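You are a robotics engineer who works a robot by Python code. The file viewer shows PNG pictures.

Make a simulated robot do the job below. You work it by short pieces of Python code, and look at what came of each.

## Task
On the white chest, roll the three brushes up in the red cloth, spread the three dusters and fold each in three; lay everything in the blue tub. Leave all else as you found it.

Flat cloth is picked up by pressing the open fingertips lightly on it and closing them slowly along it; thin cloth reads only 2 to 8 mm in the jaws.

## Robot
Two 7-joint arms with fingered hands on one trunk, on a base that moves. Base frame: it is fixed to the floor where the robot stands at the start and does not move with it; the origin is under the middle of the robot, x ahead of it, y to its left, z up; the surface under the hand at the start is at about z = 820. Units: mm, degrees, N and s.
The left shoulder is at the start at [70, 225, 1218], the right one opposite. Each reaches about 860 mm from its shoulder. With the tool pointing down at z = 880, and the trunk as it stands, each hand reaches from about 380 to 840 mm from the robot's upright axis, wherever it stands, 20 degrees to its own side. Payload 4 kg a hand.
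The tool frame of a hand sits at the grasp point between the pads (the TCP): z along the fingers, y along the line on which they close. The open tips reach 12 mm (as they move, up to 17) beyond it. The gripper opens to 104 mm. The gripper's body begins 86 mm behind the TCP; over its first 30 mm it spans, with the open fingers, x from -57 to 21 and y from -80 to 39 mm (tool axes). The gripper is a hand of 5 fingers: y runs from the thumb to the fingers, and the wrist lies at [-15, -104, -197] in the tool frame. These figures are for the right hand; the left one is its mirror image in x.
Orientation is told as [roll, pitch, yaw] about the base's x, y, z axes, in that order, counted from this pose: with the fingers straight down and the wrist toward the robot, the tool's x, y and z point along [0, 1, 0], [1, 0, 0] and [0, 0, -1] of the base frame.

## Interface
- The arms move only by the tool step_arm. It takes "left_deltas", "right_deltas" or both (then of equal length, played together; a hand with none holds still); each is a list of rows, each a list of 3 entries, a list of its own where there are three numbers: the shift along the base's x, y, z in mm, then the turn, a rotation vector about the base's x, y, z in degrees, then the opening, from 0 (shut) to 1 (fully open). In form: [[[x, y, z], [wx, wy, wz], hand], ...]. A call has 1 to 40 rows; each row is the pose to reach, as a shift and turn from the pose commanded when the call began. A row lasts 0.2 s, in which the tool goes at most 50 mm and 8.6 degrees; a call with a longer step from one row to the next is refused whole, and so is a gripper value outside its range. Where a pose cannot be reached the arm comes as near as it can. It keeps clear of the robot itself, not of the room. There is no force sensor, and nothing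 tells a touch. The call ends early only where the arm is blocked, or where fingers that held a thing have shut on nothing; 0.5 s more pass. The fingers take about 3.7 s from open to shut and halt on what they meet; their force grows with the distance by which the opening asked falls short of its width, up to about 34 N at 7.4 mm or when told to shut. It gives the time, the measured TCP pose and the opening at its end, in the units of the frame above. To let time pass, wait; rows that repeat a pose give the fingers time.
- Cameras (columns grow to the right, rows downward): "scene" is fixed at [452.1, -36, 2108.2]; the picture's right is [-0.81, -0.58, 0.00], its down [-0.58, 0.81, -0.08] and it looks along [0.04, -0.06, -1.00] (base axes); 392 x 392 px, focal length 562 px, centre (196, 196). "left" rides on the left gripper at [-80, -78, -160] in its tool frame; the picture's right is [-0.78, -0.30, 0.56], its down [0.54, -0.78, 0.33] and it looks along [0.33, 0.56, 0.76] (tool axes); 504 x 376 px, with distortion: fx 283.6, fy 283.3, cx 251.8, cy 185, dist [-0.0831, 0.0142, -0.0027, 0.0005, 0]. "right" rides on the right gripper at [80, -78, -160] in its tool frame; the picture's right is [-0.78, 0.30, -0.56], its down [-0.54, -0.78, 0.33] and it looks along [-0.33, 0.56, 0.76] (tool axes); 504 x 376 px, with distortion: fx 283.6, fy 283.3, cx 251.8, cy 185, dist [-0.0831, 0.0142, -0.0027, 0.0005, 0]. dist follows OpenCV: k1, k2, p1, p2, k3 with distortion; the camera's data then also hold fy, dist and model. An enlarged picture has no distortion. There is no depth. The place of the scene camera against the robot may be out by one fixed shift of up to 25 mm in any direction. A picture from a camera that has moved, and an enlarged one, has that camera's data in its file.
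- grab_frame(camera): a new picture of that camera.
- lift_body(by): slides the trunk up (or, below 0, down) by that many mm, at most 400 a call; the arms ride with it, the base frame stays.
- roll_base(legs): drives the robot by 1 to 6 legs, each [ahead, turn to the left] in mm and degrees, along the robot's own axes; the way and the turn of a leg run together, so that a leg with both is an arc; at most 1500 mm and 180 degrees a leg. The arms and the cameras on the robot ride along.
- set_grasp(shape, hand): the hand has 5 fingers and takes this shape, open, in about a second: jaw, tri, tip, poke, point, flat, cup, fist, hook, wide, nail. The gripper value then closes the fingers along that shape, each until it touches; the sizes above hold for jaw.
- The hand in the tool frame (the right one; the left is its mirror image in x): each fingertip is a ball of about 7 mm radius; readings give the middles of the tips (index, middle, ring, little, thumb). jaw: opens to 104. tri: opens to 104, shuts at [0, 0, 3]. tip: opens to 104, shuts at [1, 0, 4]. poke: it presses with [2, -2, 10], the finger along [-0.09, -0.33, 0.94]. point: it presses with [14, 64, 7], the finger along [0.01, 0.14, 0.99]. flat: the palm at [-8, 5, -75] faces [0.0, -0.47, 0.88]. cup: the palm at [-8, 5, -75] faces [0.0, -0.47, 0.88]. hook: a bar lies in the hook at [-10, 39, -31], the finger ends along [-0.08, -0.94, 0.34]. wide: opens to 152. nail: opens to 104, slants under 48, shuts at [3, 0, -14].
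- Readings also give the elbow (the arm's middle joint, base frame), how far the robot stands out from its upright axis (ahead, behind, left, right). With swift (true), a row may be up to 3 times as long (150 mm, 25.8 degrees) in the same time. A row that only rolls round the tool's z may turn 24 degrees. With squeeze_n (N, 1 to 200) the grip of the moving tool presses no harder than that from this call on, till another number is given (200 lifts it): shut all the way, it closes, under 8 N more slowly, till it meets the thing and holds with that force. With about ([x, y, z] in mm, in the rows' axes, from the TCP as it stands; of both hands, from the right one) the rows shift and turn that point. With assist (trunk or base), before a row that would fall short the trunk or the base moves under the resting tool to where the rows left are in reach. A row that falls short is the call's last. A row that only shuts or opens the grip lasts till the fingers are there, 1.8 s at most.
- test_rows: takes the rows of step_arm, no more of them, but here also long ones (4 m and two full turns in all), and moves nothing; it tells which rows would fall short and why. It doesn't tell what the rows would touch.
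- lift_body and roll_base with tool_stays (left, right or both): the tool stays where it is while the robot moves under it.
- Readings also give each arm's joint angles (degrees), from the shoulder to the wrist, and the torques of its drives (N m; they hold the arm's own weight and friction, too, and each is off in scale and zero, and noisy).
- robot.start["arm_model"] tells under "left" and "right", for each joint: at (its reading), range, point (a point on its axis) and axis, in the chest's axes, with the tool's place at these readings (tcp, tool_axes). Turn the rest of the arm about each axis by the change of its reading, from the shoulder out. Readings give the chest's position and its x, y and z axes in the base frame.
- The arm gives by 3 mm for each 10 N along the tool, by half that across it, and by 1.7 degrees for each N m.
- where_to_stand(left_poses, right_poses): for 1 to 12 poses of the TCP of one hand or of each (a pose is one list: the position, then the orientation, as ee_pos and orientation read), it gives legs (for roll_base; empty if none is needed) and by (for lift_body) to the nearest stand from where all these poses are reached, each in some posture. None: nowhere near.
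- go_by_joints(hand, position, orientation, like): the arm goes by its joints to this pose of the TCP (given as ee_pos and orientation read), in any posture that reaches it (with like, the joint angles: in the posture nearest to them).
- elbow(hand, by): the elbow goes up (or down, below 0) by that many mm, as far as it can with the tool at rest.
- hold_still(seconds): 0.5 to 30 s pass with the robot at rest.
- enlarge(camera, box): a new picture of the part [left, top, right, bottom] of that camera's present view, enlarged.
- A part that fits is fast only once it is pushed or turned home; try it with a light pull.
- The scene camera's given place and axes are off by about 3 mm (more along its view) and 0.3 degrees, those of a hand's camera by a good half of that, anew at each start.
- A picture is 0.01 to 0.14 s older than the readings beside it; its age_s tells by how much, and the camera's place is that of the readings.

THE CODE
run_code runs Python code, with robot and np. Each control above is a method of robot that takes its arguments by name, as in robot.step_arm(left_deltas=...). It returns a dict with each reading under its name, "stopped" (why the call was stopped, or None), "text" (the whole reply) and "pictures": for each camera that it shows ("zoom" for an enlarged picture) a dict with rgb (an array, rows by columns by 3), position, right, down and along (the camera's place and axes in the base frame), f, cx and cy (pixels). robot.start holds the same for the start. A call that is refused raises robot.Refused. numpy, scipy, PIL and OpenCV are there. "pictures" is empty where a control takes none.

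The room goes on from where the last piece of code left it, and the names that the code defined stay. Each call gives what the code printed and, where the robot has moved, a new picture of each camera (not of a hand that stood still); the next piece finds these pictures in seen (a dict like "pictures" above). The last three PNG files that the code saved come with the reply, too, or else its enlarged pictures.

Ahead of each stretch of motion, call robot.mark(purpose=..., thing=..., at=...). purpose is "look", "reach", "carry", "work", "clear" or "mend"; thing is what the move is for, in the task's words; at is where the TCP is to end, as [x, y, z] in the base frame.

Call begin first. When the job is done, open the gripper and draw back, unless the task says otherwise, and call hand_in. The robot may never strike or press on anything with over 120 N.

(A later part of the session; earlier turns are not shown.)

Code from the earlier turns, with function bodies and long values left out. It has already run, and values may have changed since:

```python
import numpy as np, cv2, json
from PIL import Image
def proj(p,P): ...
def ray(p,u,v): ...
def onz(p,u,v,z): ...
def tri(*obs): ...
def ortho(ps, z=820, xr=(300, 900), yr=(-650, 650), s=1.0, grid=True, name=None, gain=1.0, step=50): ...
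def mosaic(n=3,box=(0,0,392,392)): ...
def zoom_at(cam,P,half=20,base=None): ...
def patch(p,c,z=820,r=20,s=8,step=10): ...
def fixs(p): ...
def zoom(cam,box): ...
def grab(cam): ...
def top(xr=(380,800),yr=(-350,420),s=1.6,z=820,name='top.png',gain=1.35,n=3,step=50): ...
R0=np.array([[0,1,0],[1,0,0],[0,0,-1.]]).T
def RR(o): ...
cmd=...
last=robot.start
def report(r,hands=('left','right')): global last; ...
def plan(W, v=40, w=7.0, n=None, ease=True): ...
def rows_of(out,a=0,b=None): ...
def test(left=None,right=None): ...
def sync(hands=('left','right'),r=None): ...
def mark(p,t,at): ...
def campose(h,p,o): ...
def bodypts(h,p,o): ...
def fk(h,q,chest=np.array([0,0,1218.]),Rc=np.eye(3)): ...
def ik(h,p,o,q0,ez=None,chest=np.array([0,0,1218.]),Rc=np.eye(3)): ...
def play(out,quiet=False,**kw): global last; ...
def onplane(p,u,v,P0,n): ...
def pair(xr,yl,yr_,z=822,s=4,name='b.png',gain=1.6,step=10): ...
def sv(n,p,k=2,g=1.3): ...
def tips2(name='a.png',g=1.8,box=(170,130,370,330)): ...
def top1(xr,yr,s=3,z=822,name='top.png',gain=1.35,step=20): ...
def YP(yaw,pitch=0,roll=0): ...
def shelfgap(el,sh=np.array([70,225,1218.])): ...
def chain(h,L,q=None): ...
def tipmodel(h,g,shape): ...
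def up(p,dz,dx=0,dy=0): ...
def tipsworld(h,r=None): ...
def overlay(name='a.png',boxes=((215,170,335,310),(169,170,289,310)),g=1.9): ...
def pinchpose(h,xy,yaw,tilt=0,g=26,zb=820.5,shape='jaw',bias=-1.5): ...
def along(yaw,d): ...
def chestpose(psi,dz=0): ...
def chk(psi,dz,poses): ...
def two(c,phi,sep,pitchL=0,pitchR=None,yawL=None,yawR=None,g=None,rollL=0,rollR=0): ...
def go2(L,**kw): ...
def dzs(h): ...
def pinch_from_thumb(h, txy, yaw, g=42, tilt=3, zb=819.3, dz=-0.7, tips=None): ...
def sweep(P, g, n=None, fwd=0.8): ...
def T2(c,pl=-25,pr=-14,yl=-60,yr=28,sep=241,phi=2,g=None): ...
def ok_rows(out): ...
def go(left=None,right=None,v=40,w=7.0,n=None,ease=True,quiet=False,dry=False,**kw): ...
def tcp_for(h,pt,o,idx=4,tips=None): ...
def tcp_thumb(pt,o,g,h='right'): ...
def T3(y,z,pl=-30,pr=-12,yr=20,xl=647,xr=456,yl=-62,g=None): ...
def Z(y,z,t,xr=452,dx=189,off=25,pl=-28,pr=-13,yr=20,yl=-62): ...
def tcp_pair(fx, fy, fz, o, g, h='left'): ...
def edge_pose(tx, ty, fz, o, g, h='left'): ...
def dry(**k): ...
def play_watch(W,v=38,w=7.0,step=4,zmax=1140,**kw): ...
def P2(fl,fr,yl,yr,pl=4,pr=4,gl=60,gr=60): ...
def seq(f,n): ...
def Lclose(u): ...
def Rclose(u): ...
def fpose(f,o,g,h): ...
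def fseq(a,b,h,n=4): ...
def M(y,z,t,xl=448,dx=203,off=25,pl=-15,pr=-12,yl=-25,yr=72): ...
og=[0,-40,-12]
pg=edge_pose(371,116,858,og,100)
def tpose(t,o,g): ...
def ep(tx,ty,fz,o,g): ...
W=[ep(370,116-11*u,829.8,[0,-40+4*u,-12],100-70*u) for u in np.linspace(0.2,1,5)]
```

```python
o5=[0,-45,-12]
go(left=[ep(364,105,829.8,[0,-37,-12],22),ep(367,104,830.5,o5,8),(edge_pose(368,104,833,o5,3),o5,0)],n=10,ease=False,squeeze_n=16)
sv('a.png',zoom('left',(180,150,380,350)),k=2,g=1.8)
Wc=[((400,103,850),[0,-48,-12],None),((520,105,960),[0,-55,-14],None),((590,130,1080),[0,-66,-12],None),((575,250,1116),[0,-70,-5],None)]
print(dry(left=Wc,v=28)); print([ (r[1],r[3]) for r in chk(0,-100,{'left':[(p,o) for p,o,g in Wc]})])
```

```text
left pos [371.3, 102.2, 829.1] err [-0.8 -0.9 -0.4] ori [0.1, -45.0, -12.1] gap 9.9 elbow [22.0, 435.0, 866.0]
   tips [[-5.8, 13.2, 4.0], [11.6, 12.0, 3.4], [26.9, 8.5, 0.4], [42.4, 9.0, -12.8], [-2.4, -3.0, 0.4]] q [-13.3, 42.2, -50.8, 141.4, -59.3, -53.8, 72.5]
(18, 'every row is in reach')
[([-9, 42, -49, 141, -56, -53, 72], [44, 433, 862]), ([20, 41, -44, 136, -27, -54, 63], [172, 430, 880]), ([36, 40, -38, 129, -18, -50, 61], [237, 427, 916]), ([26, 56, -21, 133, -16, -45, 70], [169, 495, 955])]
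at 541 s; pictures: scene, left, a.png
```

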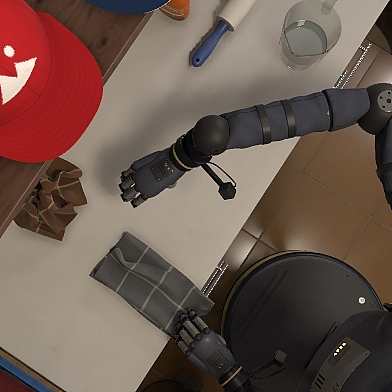

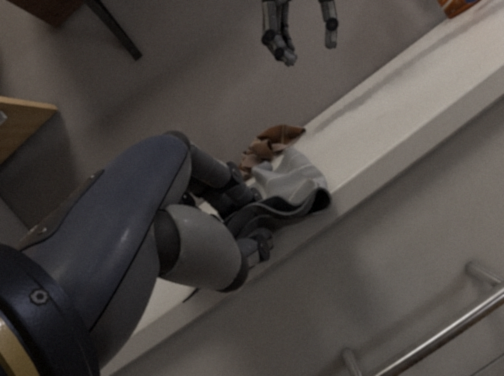

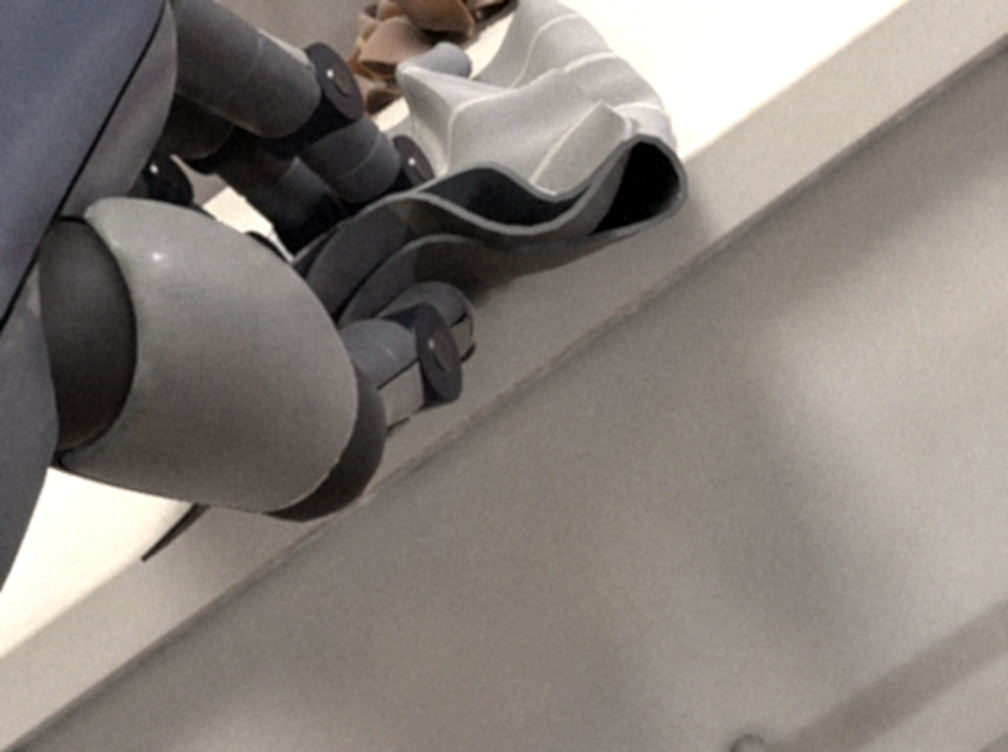

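```python
mark('carry','folded grey duster',(575,250,1116))
go(left=Wc,v=[16,30,32,34])
sv('b.png',zoom('right',(60,0,300,160)),k=2,g=1.8); sv('a.png',grab('left'),k=2,g=1.8)
top1((500,740),(180,400),s=3,z=885,name='c.png',step=20,gain=1.7);
```

```text
left pos [574.2, 249.6, 1116.1] err [-0.8 -0.4  0.1] ori [-0.6, -70.1, -4.6] gap 7.0 elbow [169.0, 491.0, 948.0]
   tips [[-6.8, 12.0, 4.6], [12.5, 11.2, 4.6], [27.0, 5.8, -0.4], [42.0, 7.4, -11.8], [-2.4, -3.0, 0.4]] q [25.1, 54.9, -20.0, 132.8, -15.4, -44.3, 68.2]
at 548 s; pictures: scene, left, b.png, a.png, c.png
```

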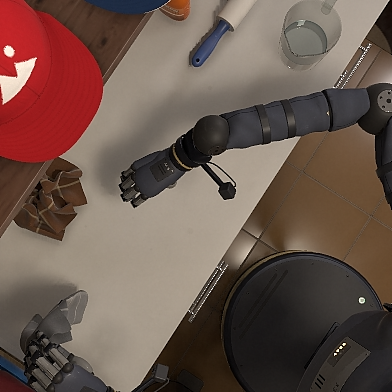

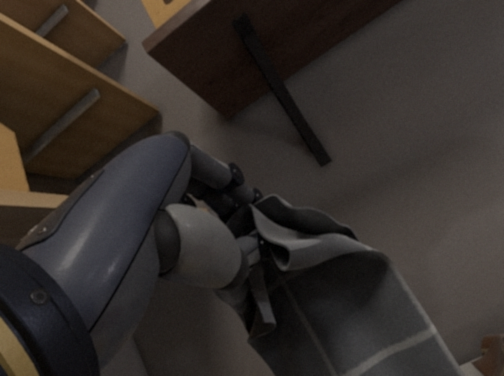

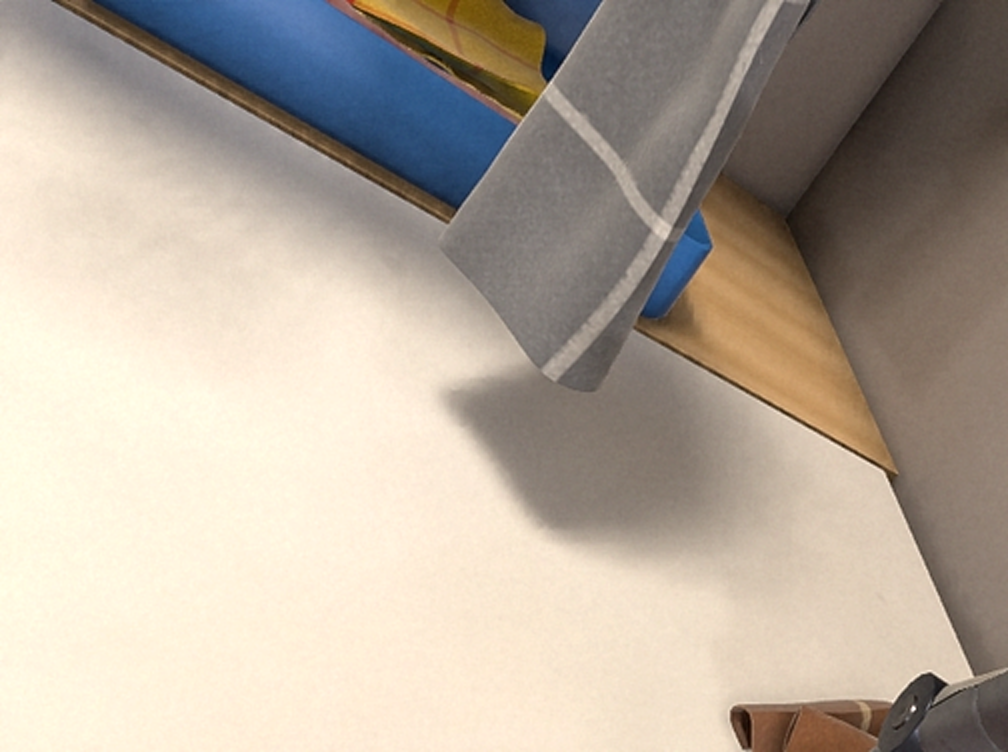

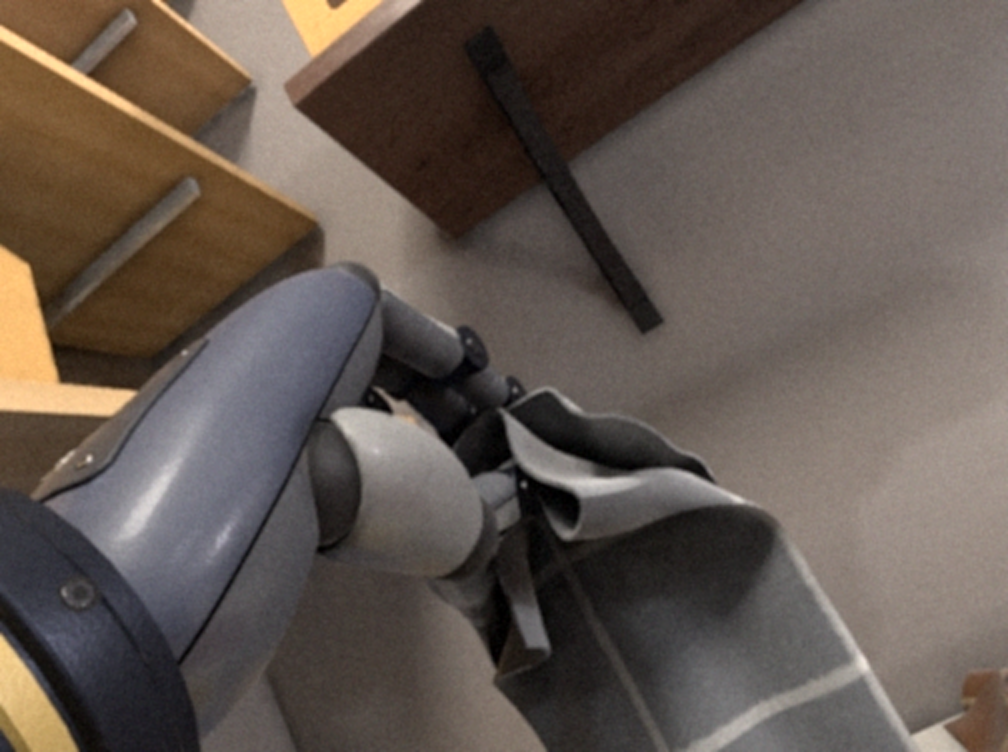

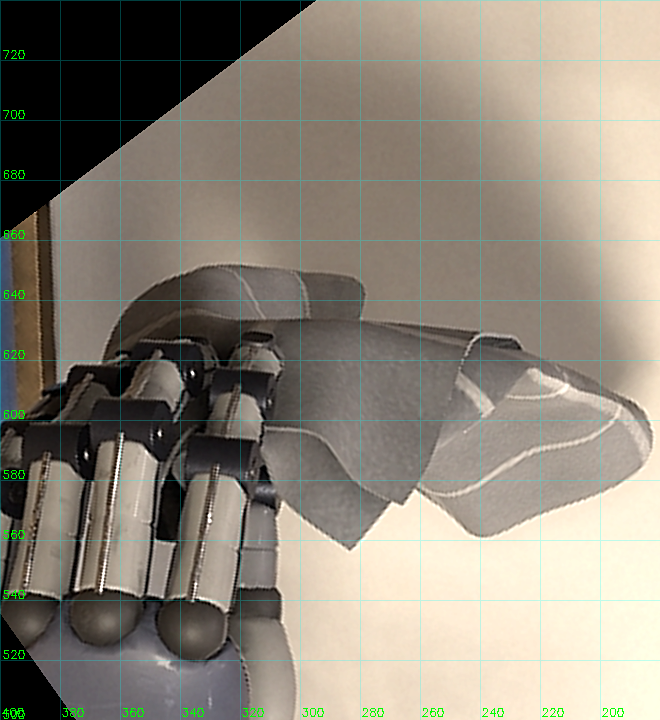

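```python
mark('carry','folded grey duster',(525,600,930))
Wd=[((590,400,1122),[0,-72,-3],None),((630,565,1118),[0,-72,-3],None),((668,606,1082),[0,-63,-4],None)]
print([ (r[1],r[3]) for r in chk(0,-100,{'left':[(p,o) for p,o,g in Wd]})])
go(left=Wd,v=[30,30,20])
sv('b.png',zoom('right',(60,0,300,160)),k=2,g=1.8); sv('a.png',grab('left'),k=2,g=1.8)
```

```text
[([19, 90, -25, 118, -48, -35, 132], [90, 555, 1114]), ([11, 82, -9, 89, -90, -16, 172], [99, 551, 1074]), ([46, 79, -42, 78, -90, -7, 172], [134, 547, 1076])]
left pos [667.7, 606.0, 1082.3] err [-0.3  0.   0.3] ori [0.6, -63.0, -4.4] gap 3.8 elbow [155.0, 534.0, 1037.0]
   tips [[-5.9, 12.6, 4.5], [12.2, 9.5, 4.1], [26.9, 4.6, -0.3], [42.1, 6.1, -11.8], [-1.6, -2.7, 0.9]] q [38.5, 70.6, -22.7, 66.0, -16.6, 19.5, 88.6]
at 554 s; pictures: scene, left, b.png, a.png
```

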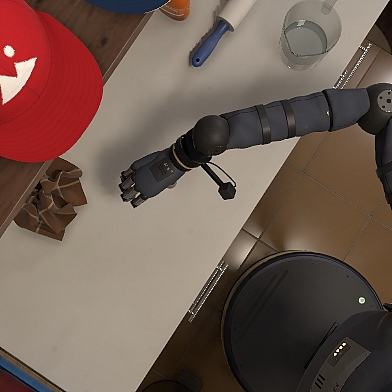

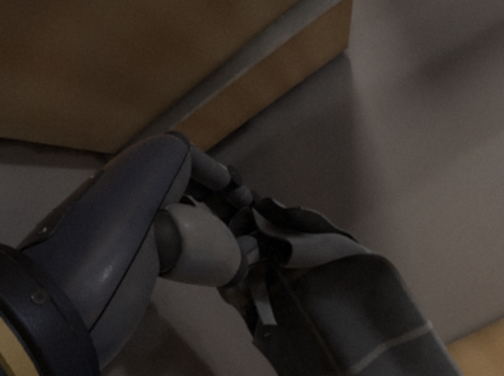

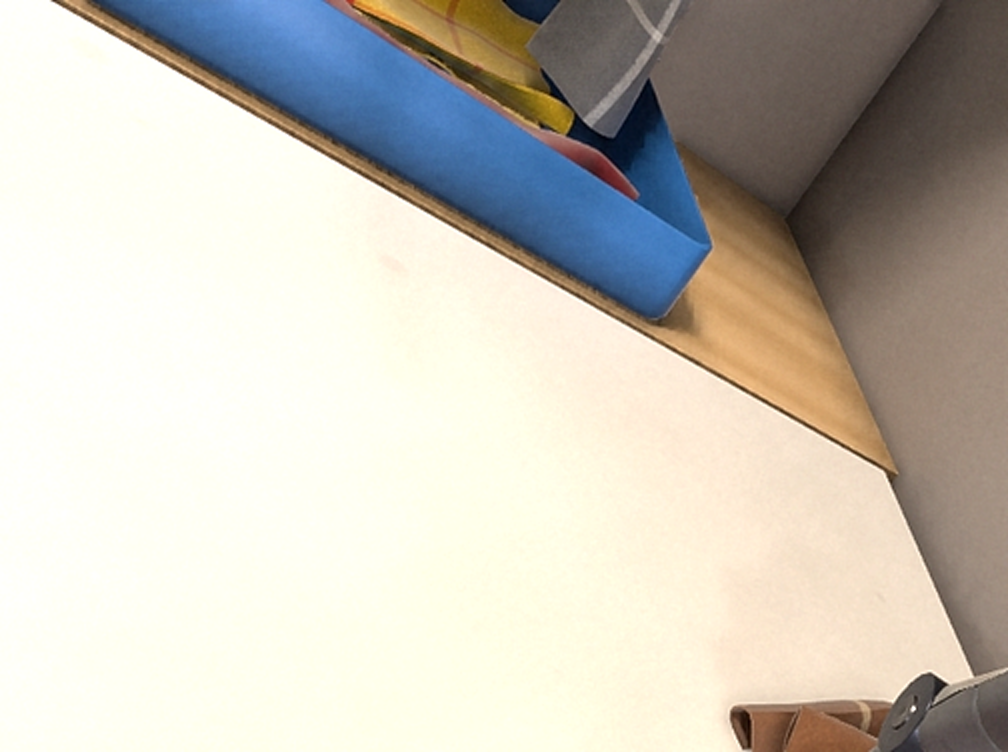

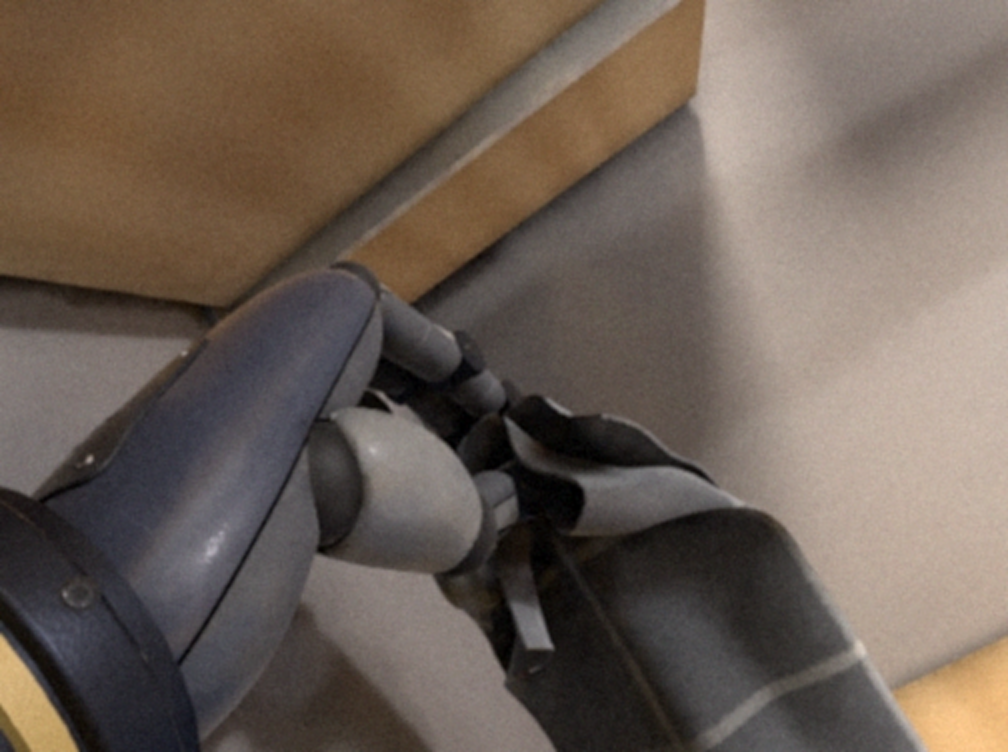

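```python
go(left=[((640,606,1058),[0,-57,-5],None),((530,602,935),[0,-38,-6],None),((475,598,885),[0,-31,-7],None)],v=[16,24,18])
sv('b.png',zoom('right',(60,0,300,160)),k=2,g=1.8); sv('a.png',grab('left'),k=2,g=2.2)
```

```text
left pos [474.8, 597.6, 884.9] err [-0.2 -0.4 -0.1] ori [0.0, -31.0, -7.0] gap 3.1 elbow [-6.0, 537.0, 1036.0]
   tips [[-4.6, 12.1, 3.6], [11.5, 9.6, 3.9], [27.1, 2.5, 0.1], [41.7, 4.6, -11.7], [-1.7, -3.5, 0.7]] q [-49.8, 68.3, 45.8, 90.6, -53.4, 26.8, 124.0]
at 558 s; pictures: scene, left, b.png, a.png
```

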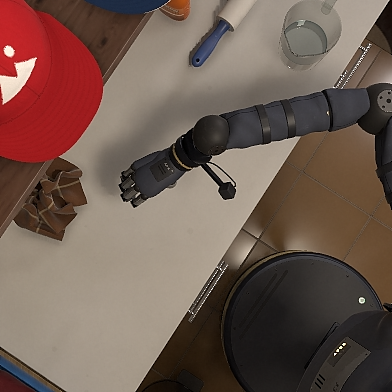

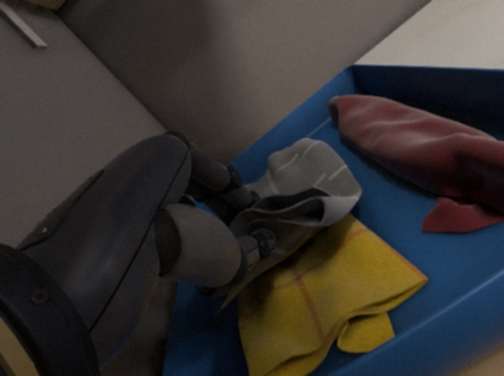

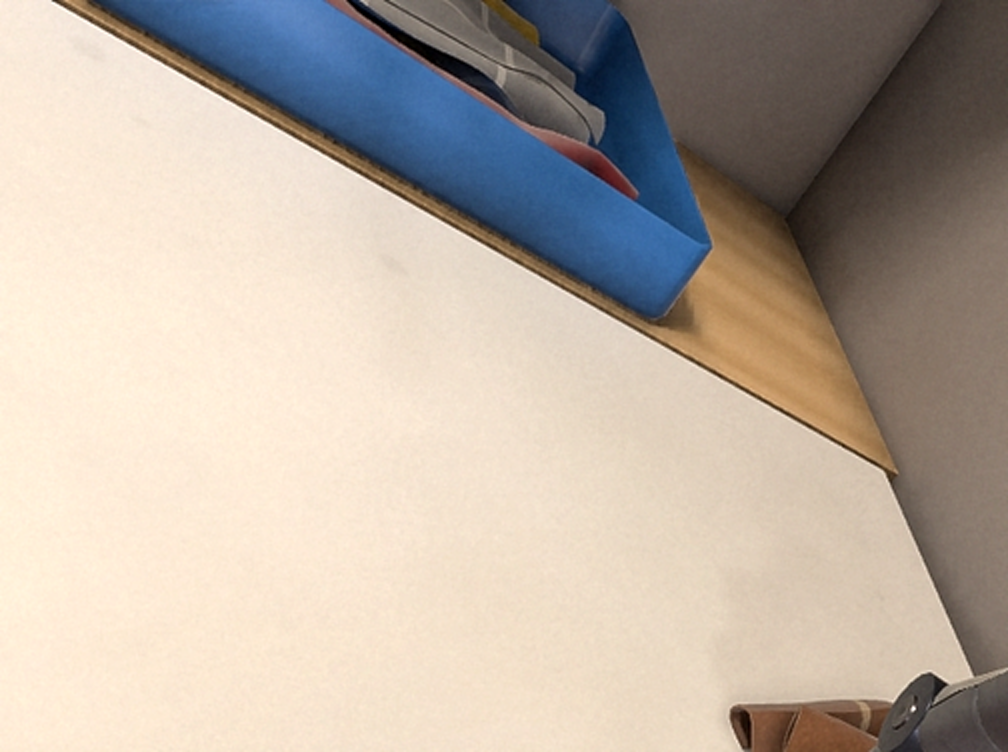

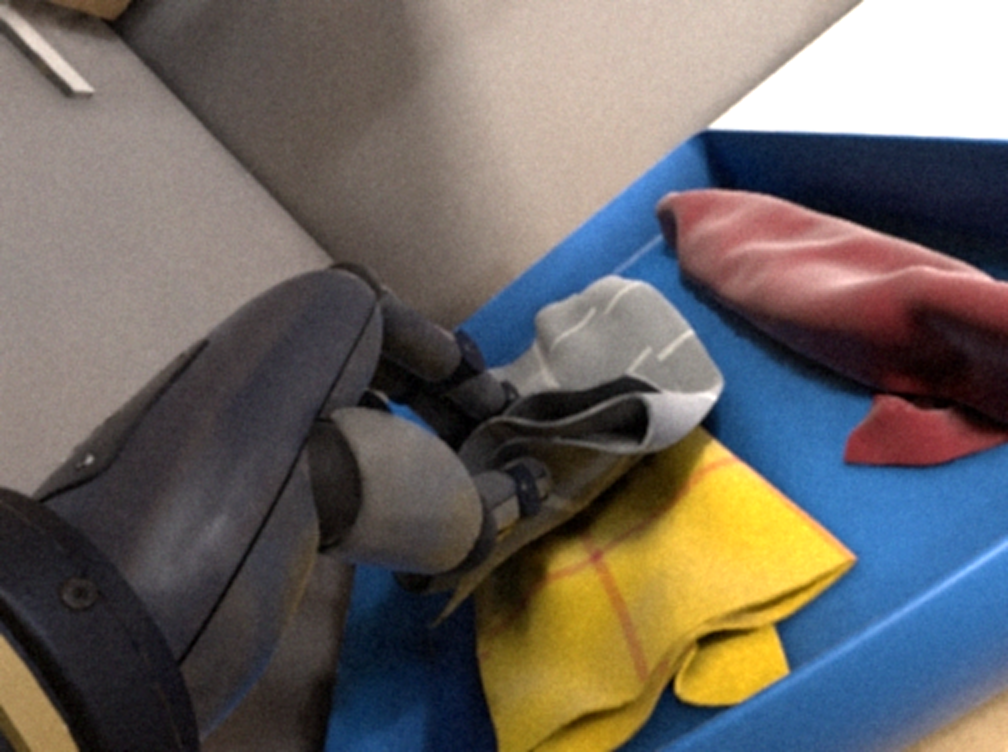

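```python
go(left=[((448,595,856),[0,-27,-7],None)],v=14,quiet=True)
mark('clear','folded grey duster',(450,588,945))
go(left=[((449,595,853),[0,-24,-7],14),((449,595,855),[0,-22,-7],36),((438,595,882),[0,-22,-7],42),((455,600,950),[0,-22,-7],42)],v=[6,6,12,22])
g=grab('left'); sv('a.png',g,k=2,g=2.2)
ortho(g,z=842,xr=(370,760),yr=(400,730),s=2.2,gain=2.4,step=20,name='c.png');
sv('b.png',zoom('right',(60,0,300,160)),k=2,g=1.8)
```

```text
left pos [454.6, 599.7, 950.4] err [-0.4 -0.3  0.4] ori [0.1, -22.2, -6.9] gap 41.0 elbow [-2.0, 537.0, 1033.0]
   tips [[-6.1, 27.6, 4.8], [11.5, 27.8, 4.2], [28.0, 29.3, 0.4], [41.7, 30.9, -11.5], [1.1, -28.4, 2.7]] q [-45.5, 67.7, 59.2, 94.5, -79.1, 47.9, 150.4]
at 562 s; pictures: scene, left, a.png, c.png, b.png
```

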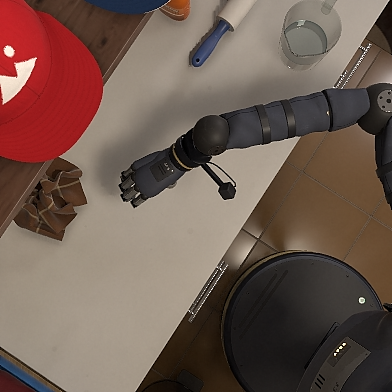

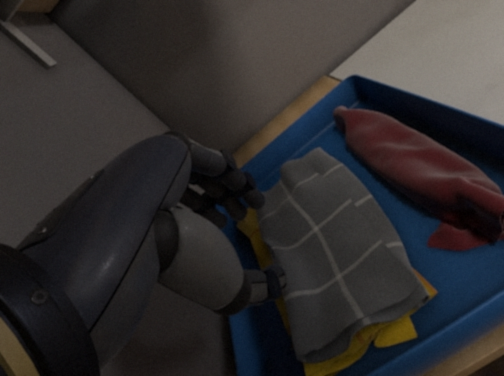

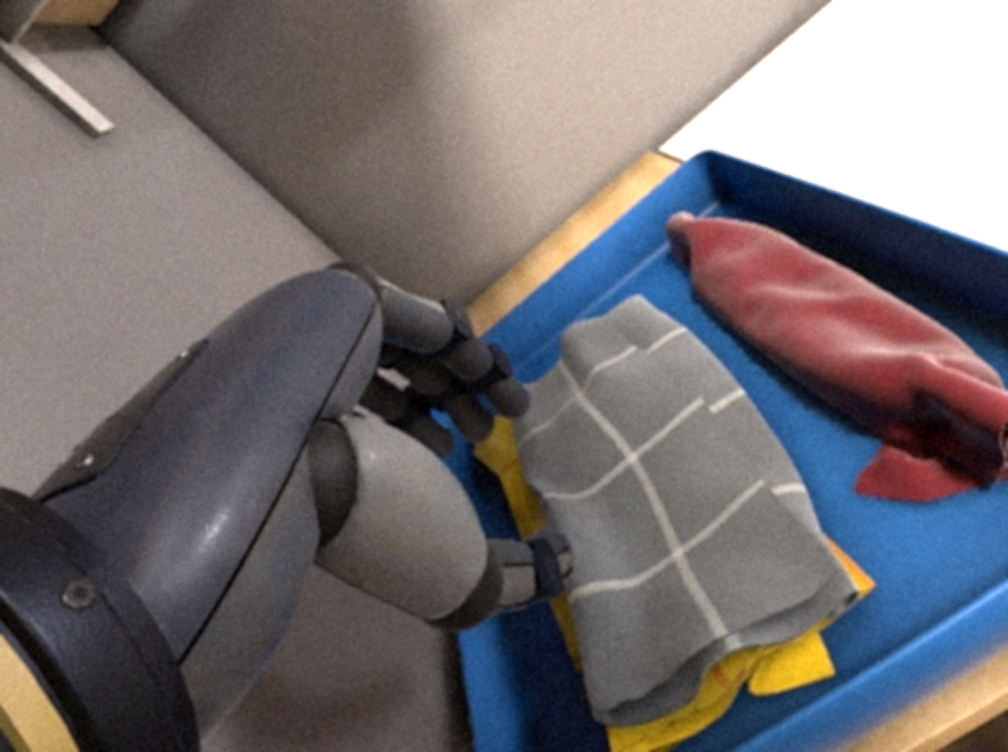

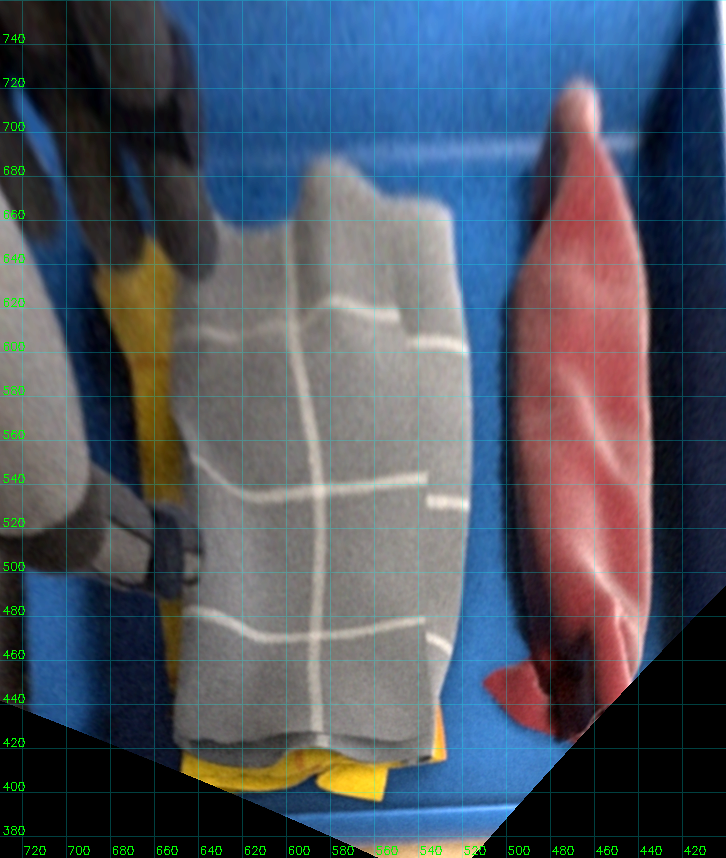

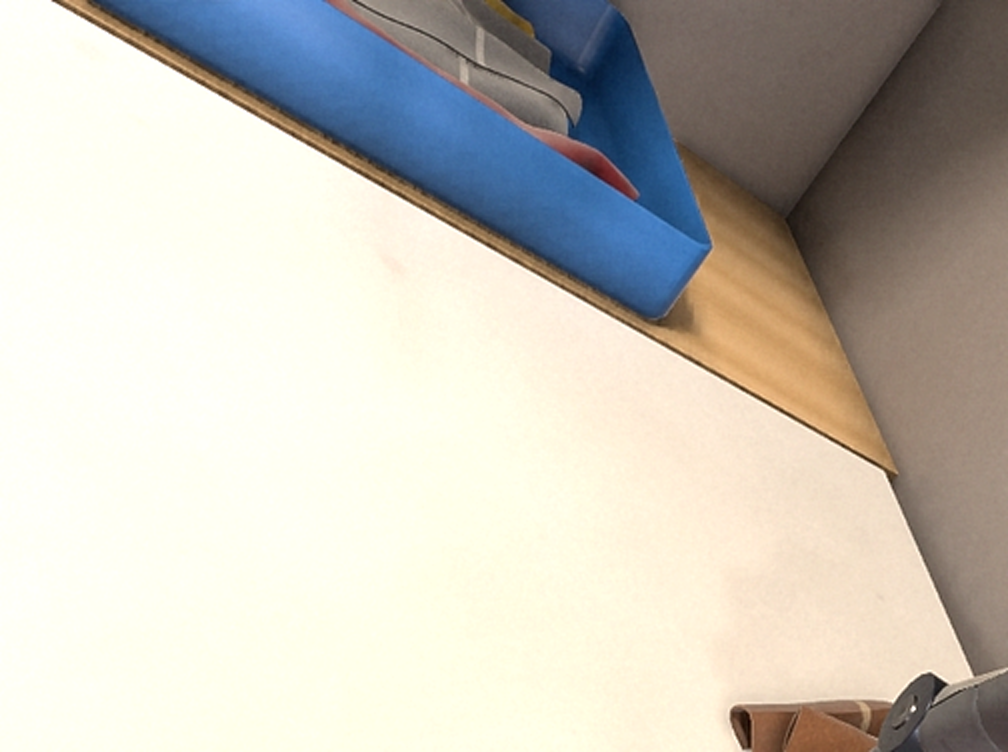

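```python
top1((680,860),(-40,200),s=4,z=822,name='c.png',step=10,gain=2.0)
sv('b.png',zoom('right',(200,130,330,270)),k=2,g=2.0)
```

```text
at 562 s; pictures: c.png, b.png
```

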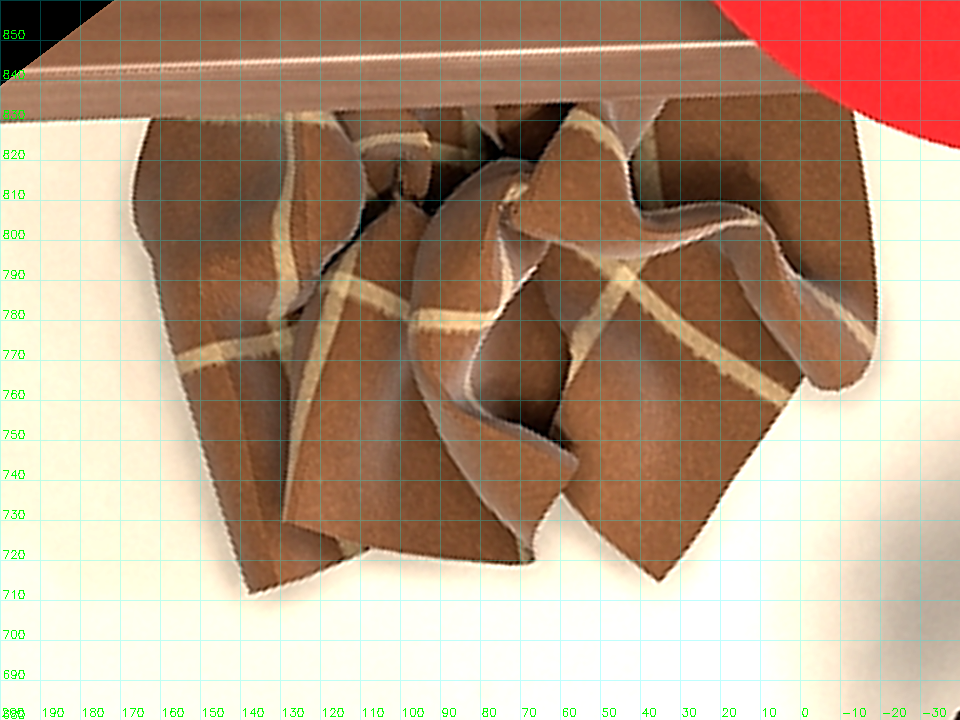

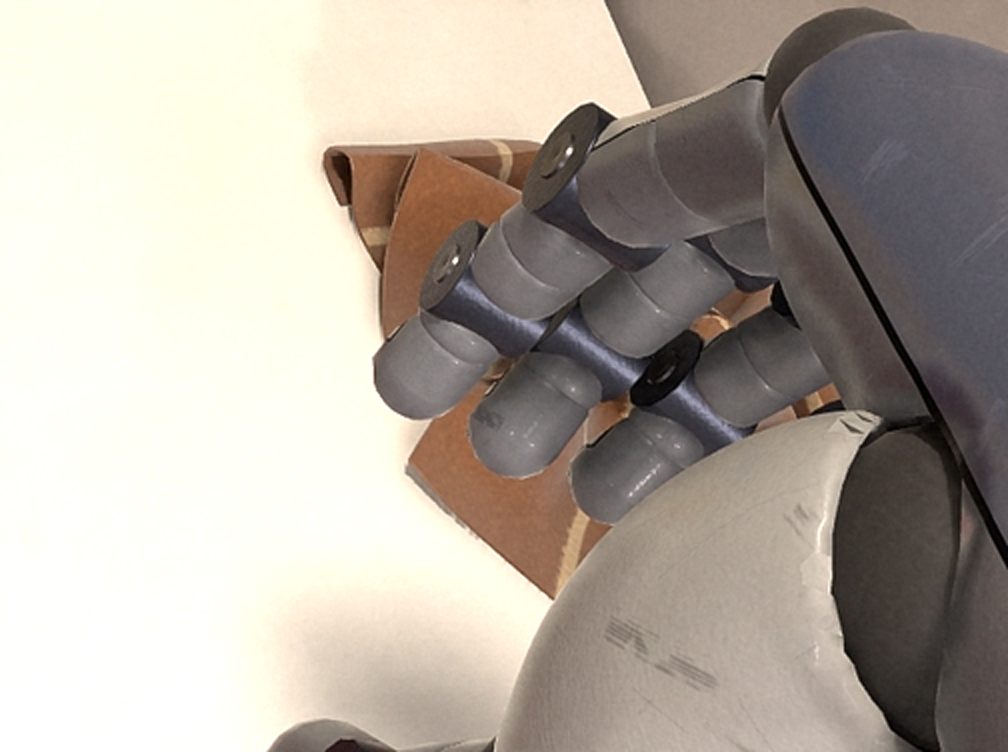

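```python
oL=[0,4,-45]; oR=[0,4,40]
pL=tcp_pair(750,141,875,oL,60,'left'); pR=tcp_pair(744,41,872,oR,60,'right')
mark('reach','near corners of the brown duster',pL)
go(left=[((610,555,995),[0,-52,-8],50)],v=38)
print(chk(0,-100,{'left':[((620,500,990),[0,-52,-10]),((630,440,980),[0,-50,-14]),((640,380,970),[0,-46,-18]),((670,280,930),[0,-25,-30]),(pL,oL)]}))
print(dry(left=[((640,380,970),[0,-46,-18],56),(pL,oL,60)],right=[((650,-30,915),[0,-8,54],52),(pR,oR,60)]))
```

```text
left pos [609.9, 554.7, 995.5] err [-0.1 -0.3  0.5] ori [0.1, -51.7, -8.0] gap 49.0 elbow [92.0, 536.0, 1007.0]
   tips [[-5.6, 31.9, 3.9], [10.8, 32.2, 4.2], [28.3, 31.7, -0.3], [42.1, 33.7, -11.6], [0.6, -33.5, 2.8]] q [1.9, 70.0, 7.4, 84.0, -46.6, 18.2, 116.3]
[('l', [4, 71, 0, 91, -48, 11, 119], 0.0, [96, 537, 1013]), ('l', [16, 74, -18, 95, -49, 5, 124], 0.0, [113, 542, 1033]), ('l', [56, 78, -65, 99, -38, -2, 120], 0.1, [145, 544, 1077]), ('l', [60, 59, -57, 90, 82, -35, -8], 0.1, [237, 498, 1034]), ('l', [78, 23, -67, 48, 83, -66, -25], 0.0, [375, 338, 1061])]
(14, 'every row is in reach')
at 564 s; pictures: scene, left
```

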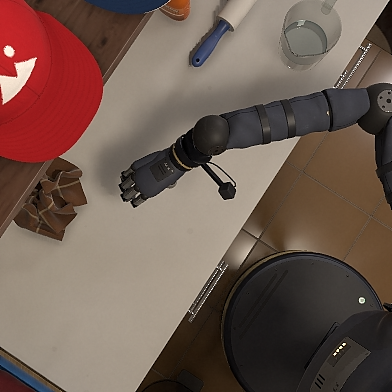

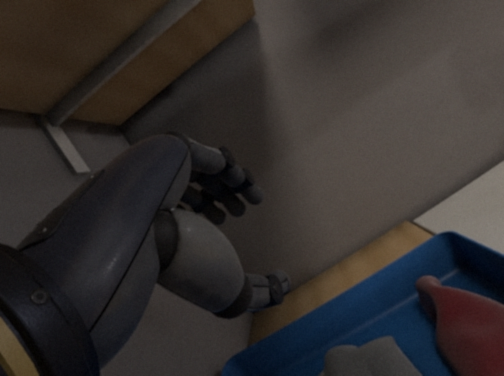

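```python
go(left=[((625,370,990),[0,-61,-8],56)],v=38)
assert last['left_elbow'][2]<1080 and last['left_joint angles'][5]<0
go(left=[((680,240,940),[0,-25,-25],58),(pL,oL,60)],right=[((650,-30,915),[0,-8,54],52),(pR,oR,60)],v=34)
sv('a.png',zoom('left',(180,120,380,320)),k=2,g=1.8); sv('b.png',zoom('right',(124,120,324,320)),k=2,g=1.8)
A=ortho(grab('left'),z=826,xr=(690,800),yr=(90,190),s=5,gain=1.8,step=10); B=ortho(grab('right'),z=823,xr=(690,800),yr=(-15,85),s=5,gain=1.8,step=10)
Image.fromarray(np.hstack([A,B])).save('c.png')
```

```text
left pos [624.2, 369.1, 990.3] err [-0.8 -0.9  0.3] ori [0.0, -61.0, -7.8] gap 54.7 elbow [116.0, 529.0, 996.0]
   tips [[-5.6, 35.2, 3.6], [10.6, 35.0, 4.2], [28.3, 35.1, 0.4], [41.4, 37.3, -11.8], [0.1, -34.8, 3.9]] q [13.5, 68.3, -20.9, 109.1, -44.3, -18.7, 111.0]
left pos [721.0, 165.0, 881.3] err [-1.1 -0.4 -0.2] ori [0.0, 3.8, -45.0] gap 59.2 elbow [377.0, 346.0, 1119.0]
   tips [[-5.8, 36.4, 4.3], [10.3, 36.9, 3.9], [28.2, 36.5, -0.2], [41.8, 39.2, -11.7], [-1.2, -38.5, 2.4]] q [91.2, 24.7, -100.4, 49.1, 111.8, -52.8, -26.9]
right pos [713.3, 19.1, 878.6] err [-0.8 -0.1  0.1] ori [0.1, 4.1, 40.1] gap 59.9 elbow [401.0, -229.0, 1109.0]
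   tips [[6.4, 37.0, 4.5], [-11.4, 36.6, 4.2], [-28.4, 36.1, 0.5], [-41.8, 38.5, -12.1], [-0.1, -38.1, 3.1]] q [89.2, 4.3, -96.5, 43.2, 95.2, -52.0, -1.6]
at 568 s; pictures: scene, right, left, a.png, b.png, c.png
```

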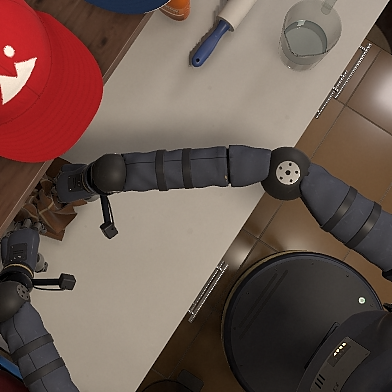

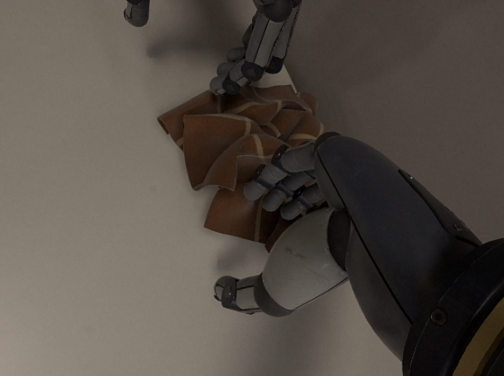

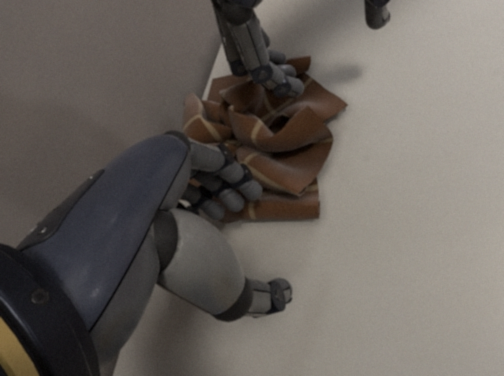

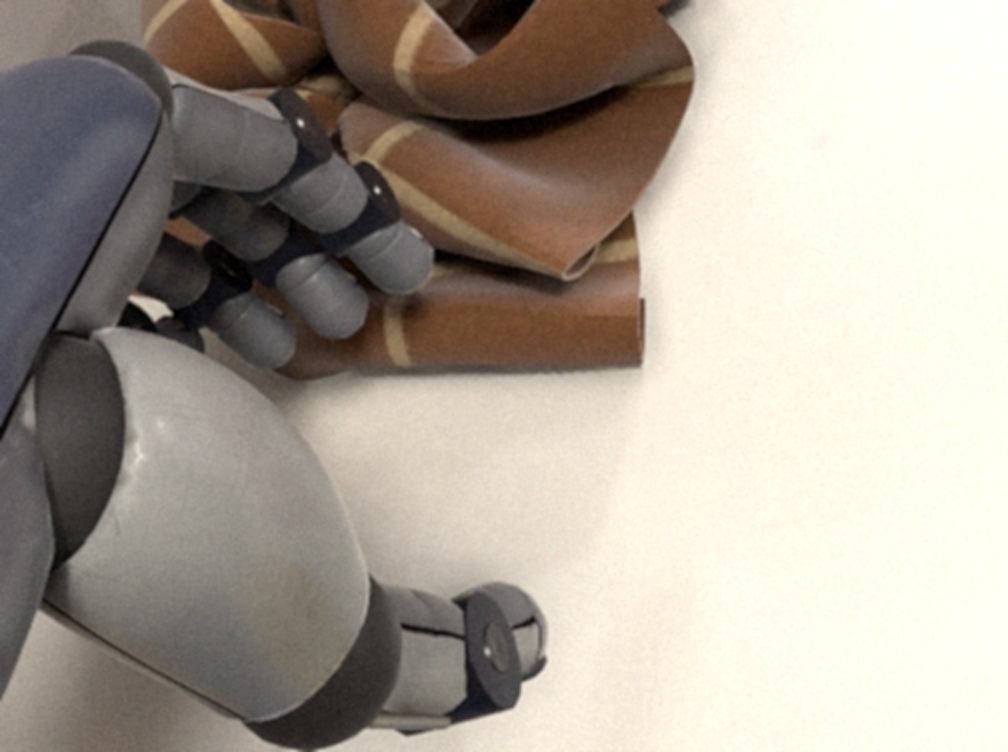

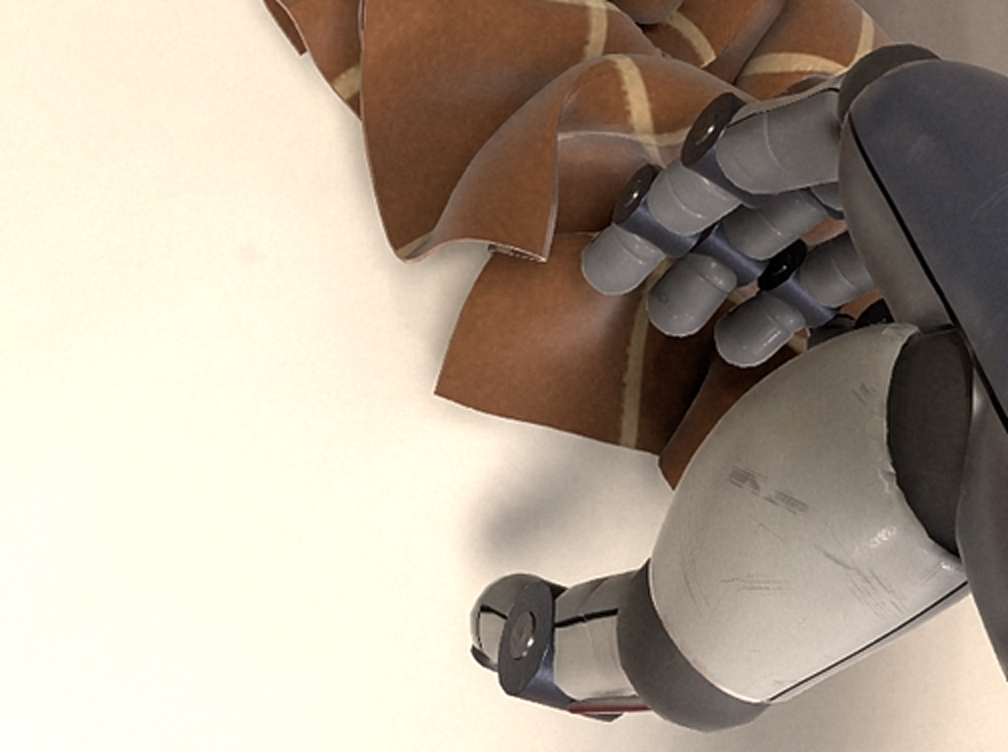

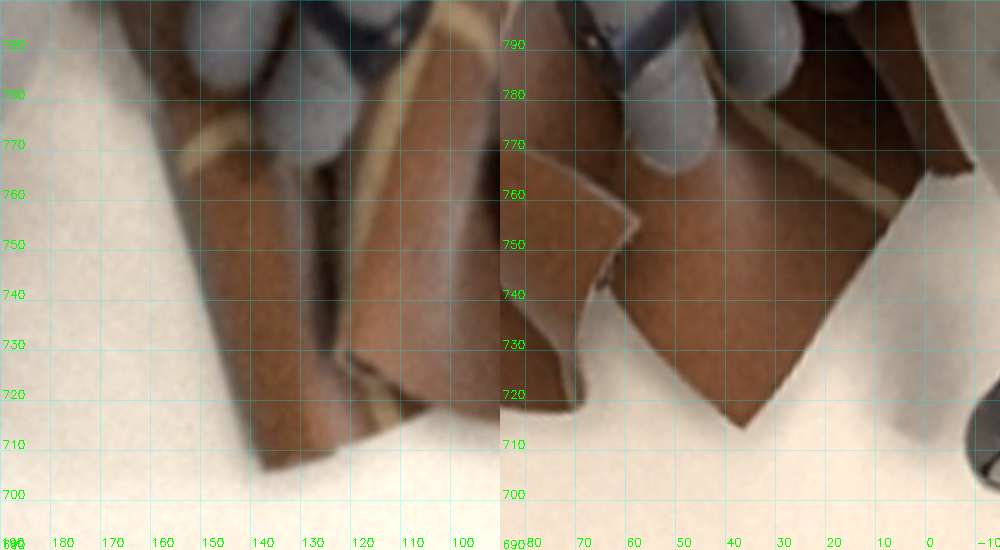

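```python
r=robot.elbow(hand='left',by=-110); report(r,['left'])
mark('work','spread the brown duster',(385,85,834))
go2([P2((741,136,827.8),(743,37,826.6),-45,40)],v=14,quiet=True)
print(np.array(last['left_ee_pos'])-cmd['left']['p'],np.array(last['right_ee_pos'])-cmd['right']['p'])
print(tipsworld('left').round(1),tipsworld('right').round(1))
go2([P2((680,165,827.8),(670,45,826.6),-42,42),P2((610,215,827.8),(570,70,826.6),-36,44)],v=20)
top((480,880),(-120,360),s=1.8,z=824,name='c.png',step=20,gain=1.7,n=2);
sv('a.png',grab('left'),k=2,g=1.8); sv('b.png',grab('right'),k=2,g=1.8)
```

```text
left pos [721.5, 165.1, 881.1] err [-0.6 -0.3 -0.4] ori [-0.1, 3.7, -44.9] gap 59.4 elbow [372.0, 306.0, 1012.0]
   tips [[-5.8, 36.4, 4.3], [10.3, 36.9, 3.9], [28.2, 36.5, -0.2], [41.8, 39.2, -11.7], [-1.2, -38.5, 2.4]] q [68.1, 16.1, -36.6, 49.0, 57.9, -77.1, -29.4]
[-0.21376706 -0.65069903  1.70758373] [-0.59757933  0.22759193  2.30758373]
[[734.4 130.1 829.5]
 [746.1 141.2 829.9]
 [758.6 153.9 834. ]
 [770.6 161.2 845.4]
 [684.7 186.1 836. ]] [[736.4  43.9 828.5]
 [747.6  30.  828.8]
 [758.3  16.9 832.6]
 [769.4   8.7 845. ]
 [683.3  -9.3 834.8]]
left pos [577.9, 233.6, 835.7] err [-0.7 -1.1  1.4] ori [0.0, 3.5, -36.0] gap 59.8 elbow [251.0, 426.0, 928.0]
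   tips [[-5.8, 36.4, 4.3], [10.3, 36.9, 3.9], [28.2, 36.5, -0.2], [41.8, 39.2, -11.7], [-1.2, -38.5, 2.4]] q [40.1, 39.1, -29.1, 96.5, 57.0, -79.9, -6.6]
right pos [541.8, 46.1, 835.0] err [ 0.1 -0.   1.9] ori [-0.1, 3.3, 44.0] gap 60.8 elbow [390.0, -311.0, 1125.0]
   tips [[6.4, 37.0, 4.5], [-10.7, 38.4, 3.8], [-28.4, 36.1, 0.5], [-41.8, 38.5, -12.1], [-0.1, -38.1, 3.1]] q [92.4, 18.6, -107.1, 94.1, 67.7, -46.4, 43.3]
at 574 s; pictures: scene, right, left, c.png, a.png, b.png
```

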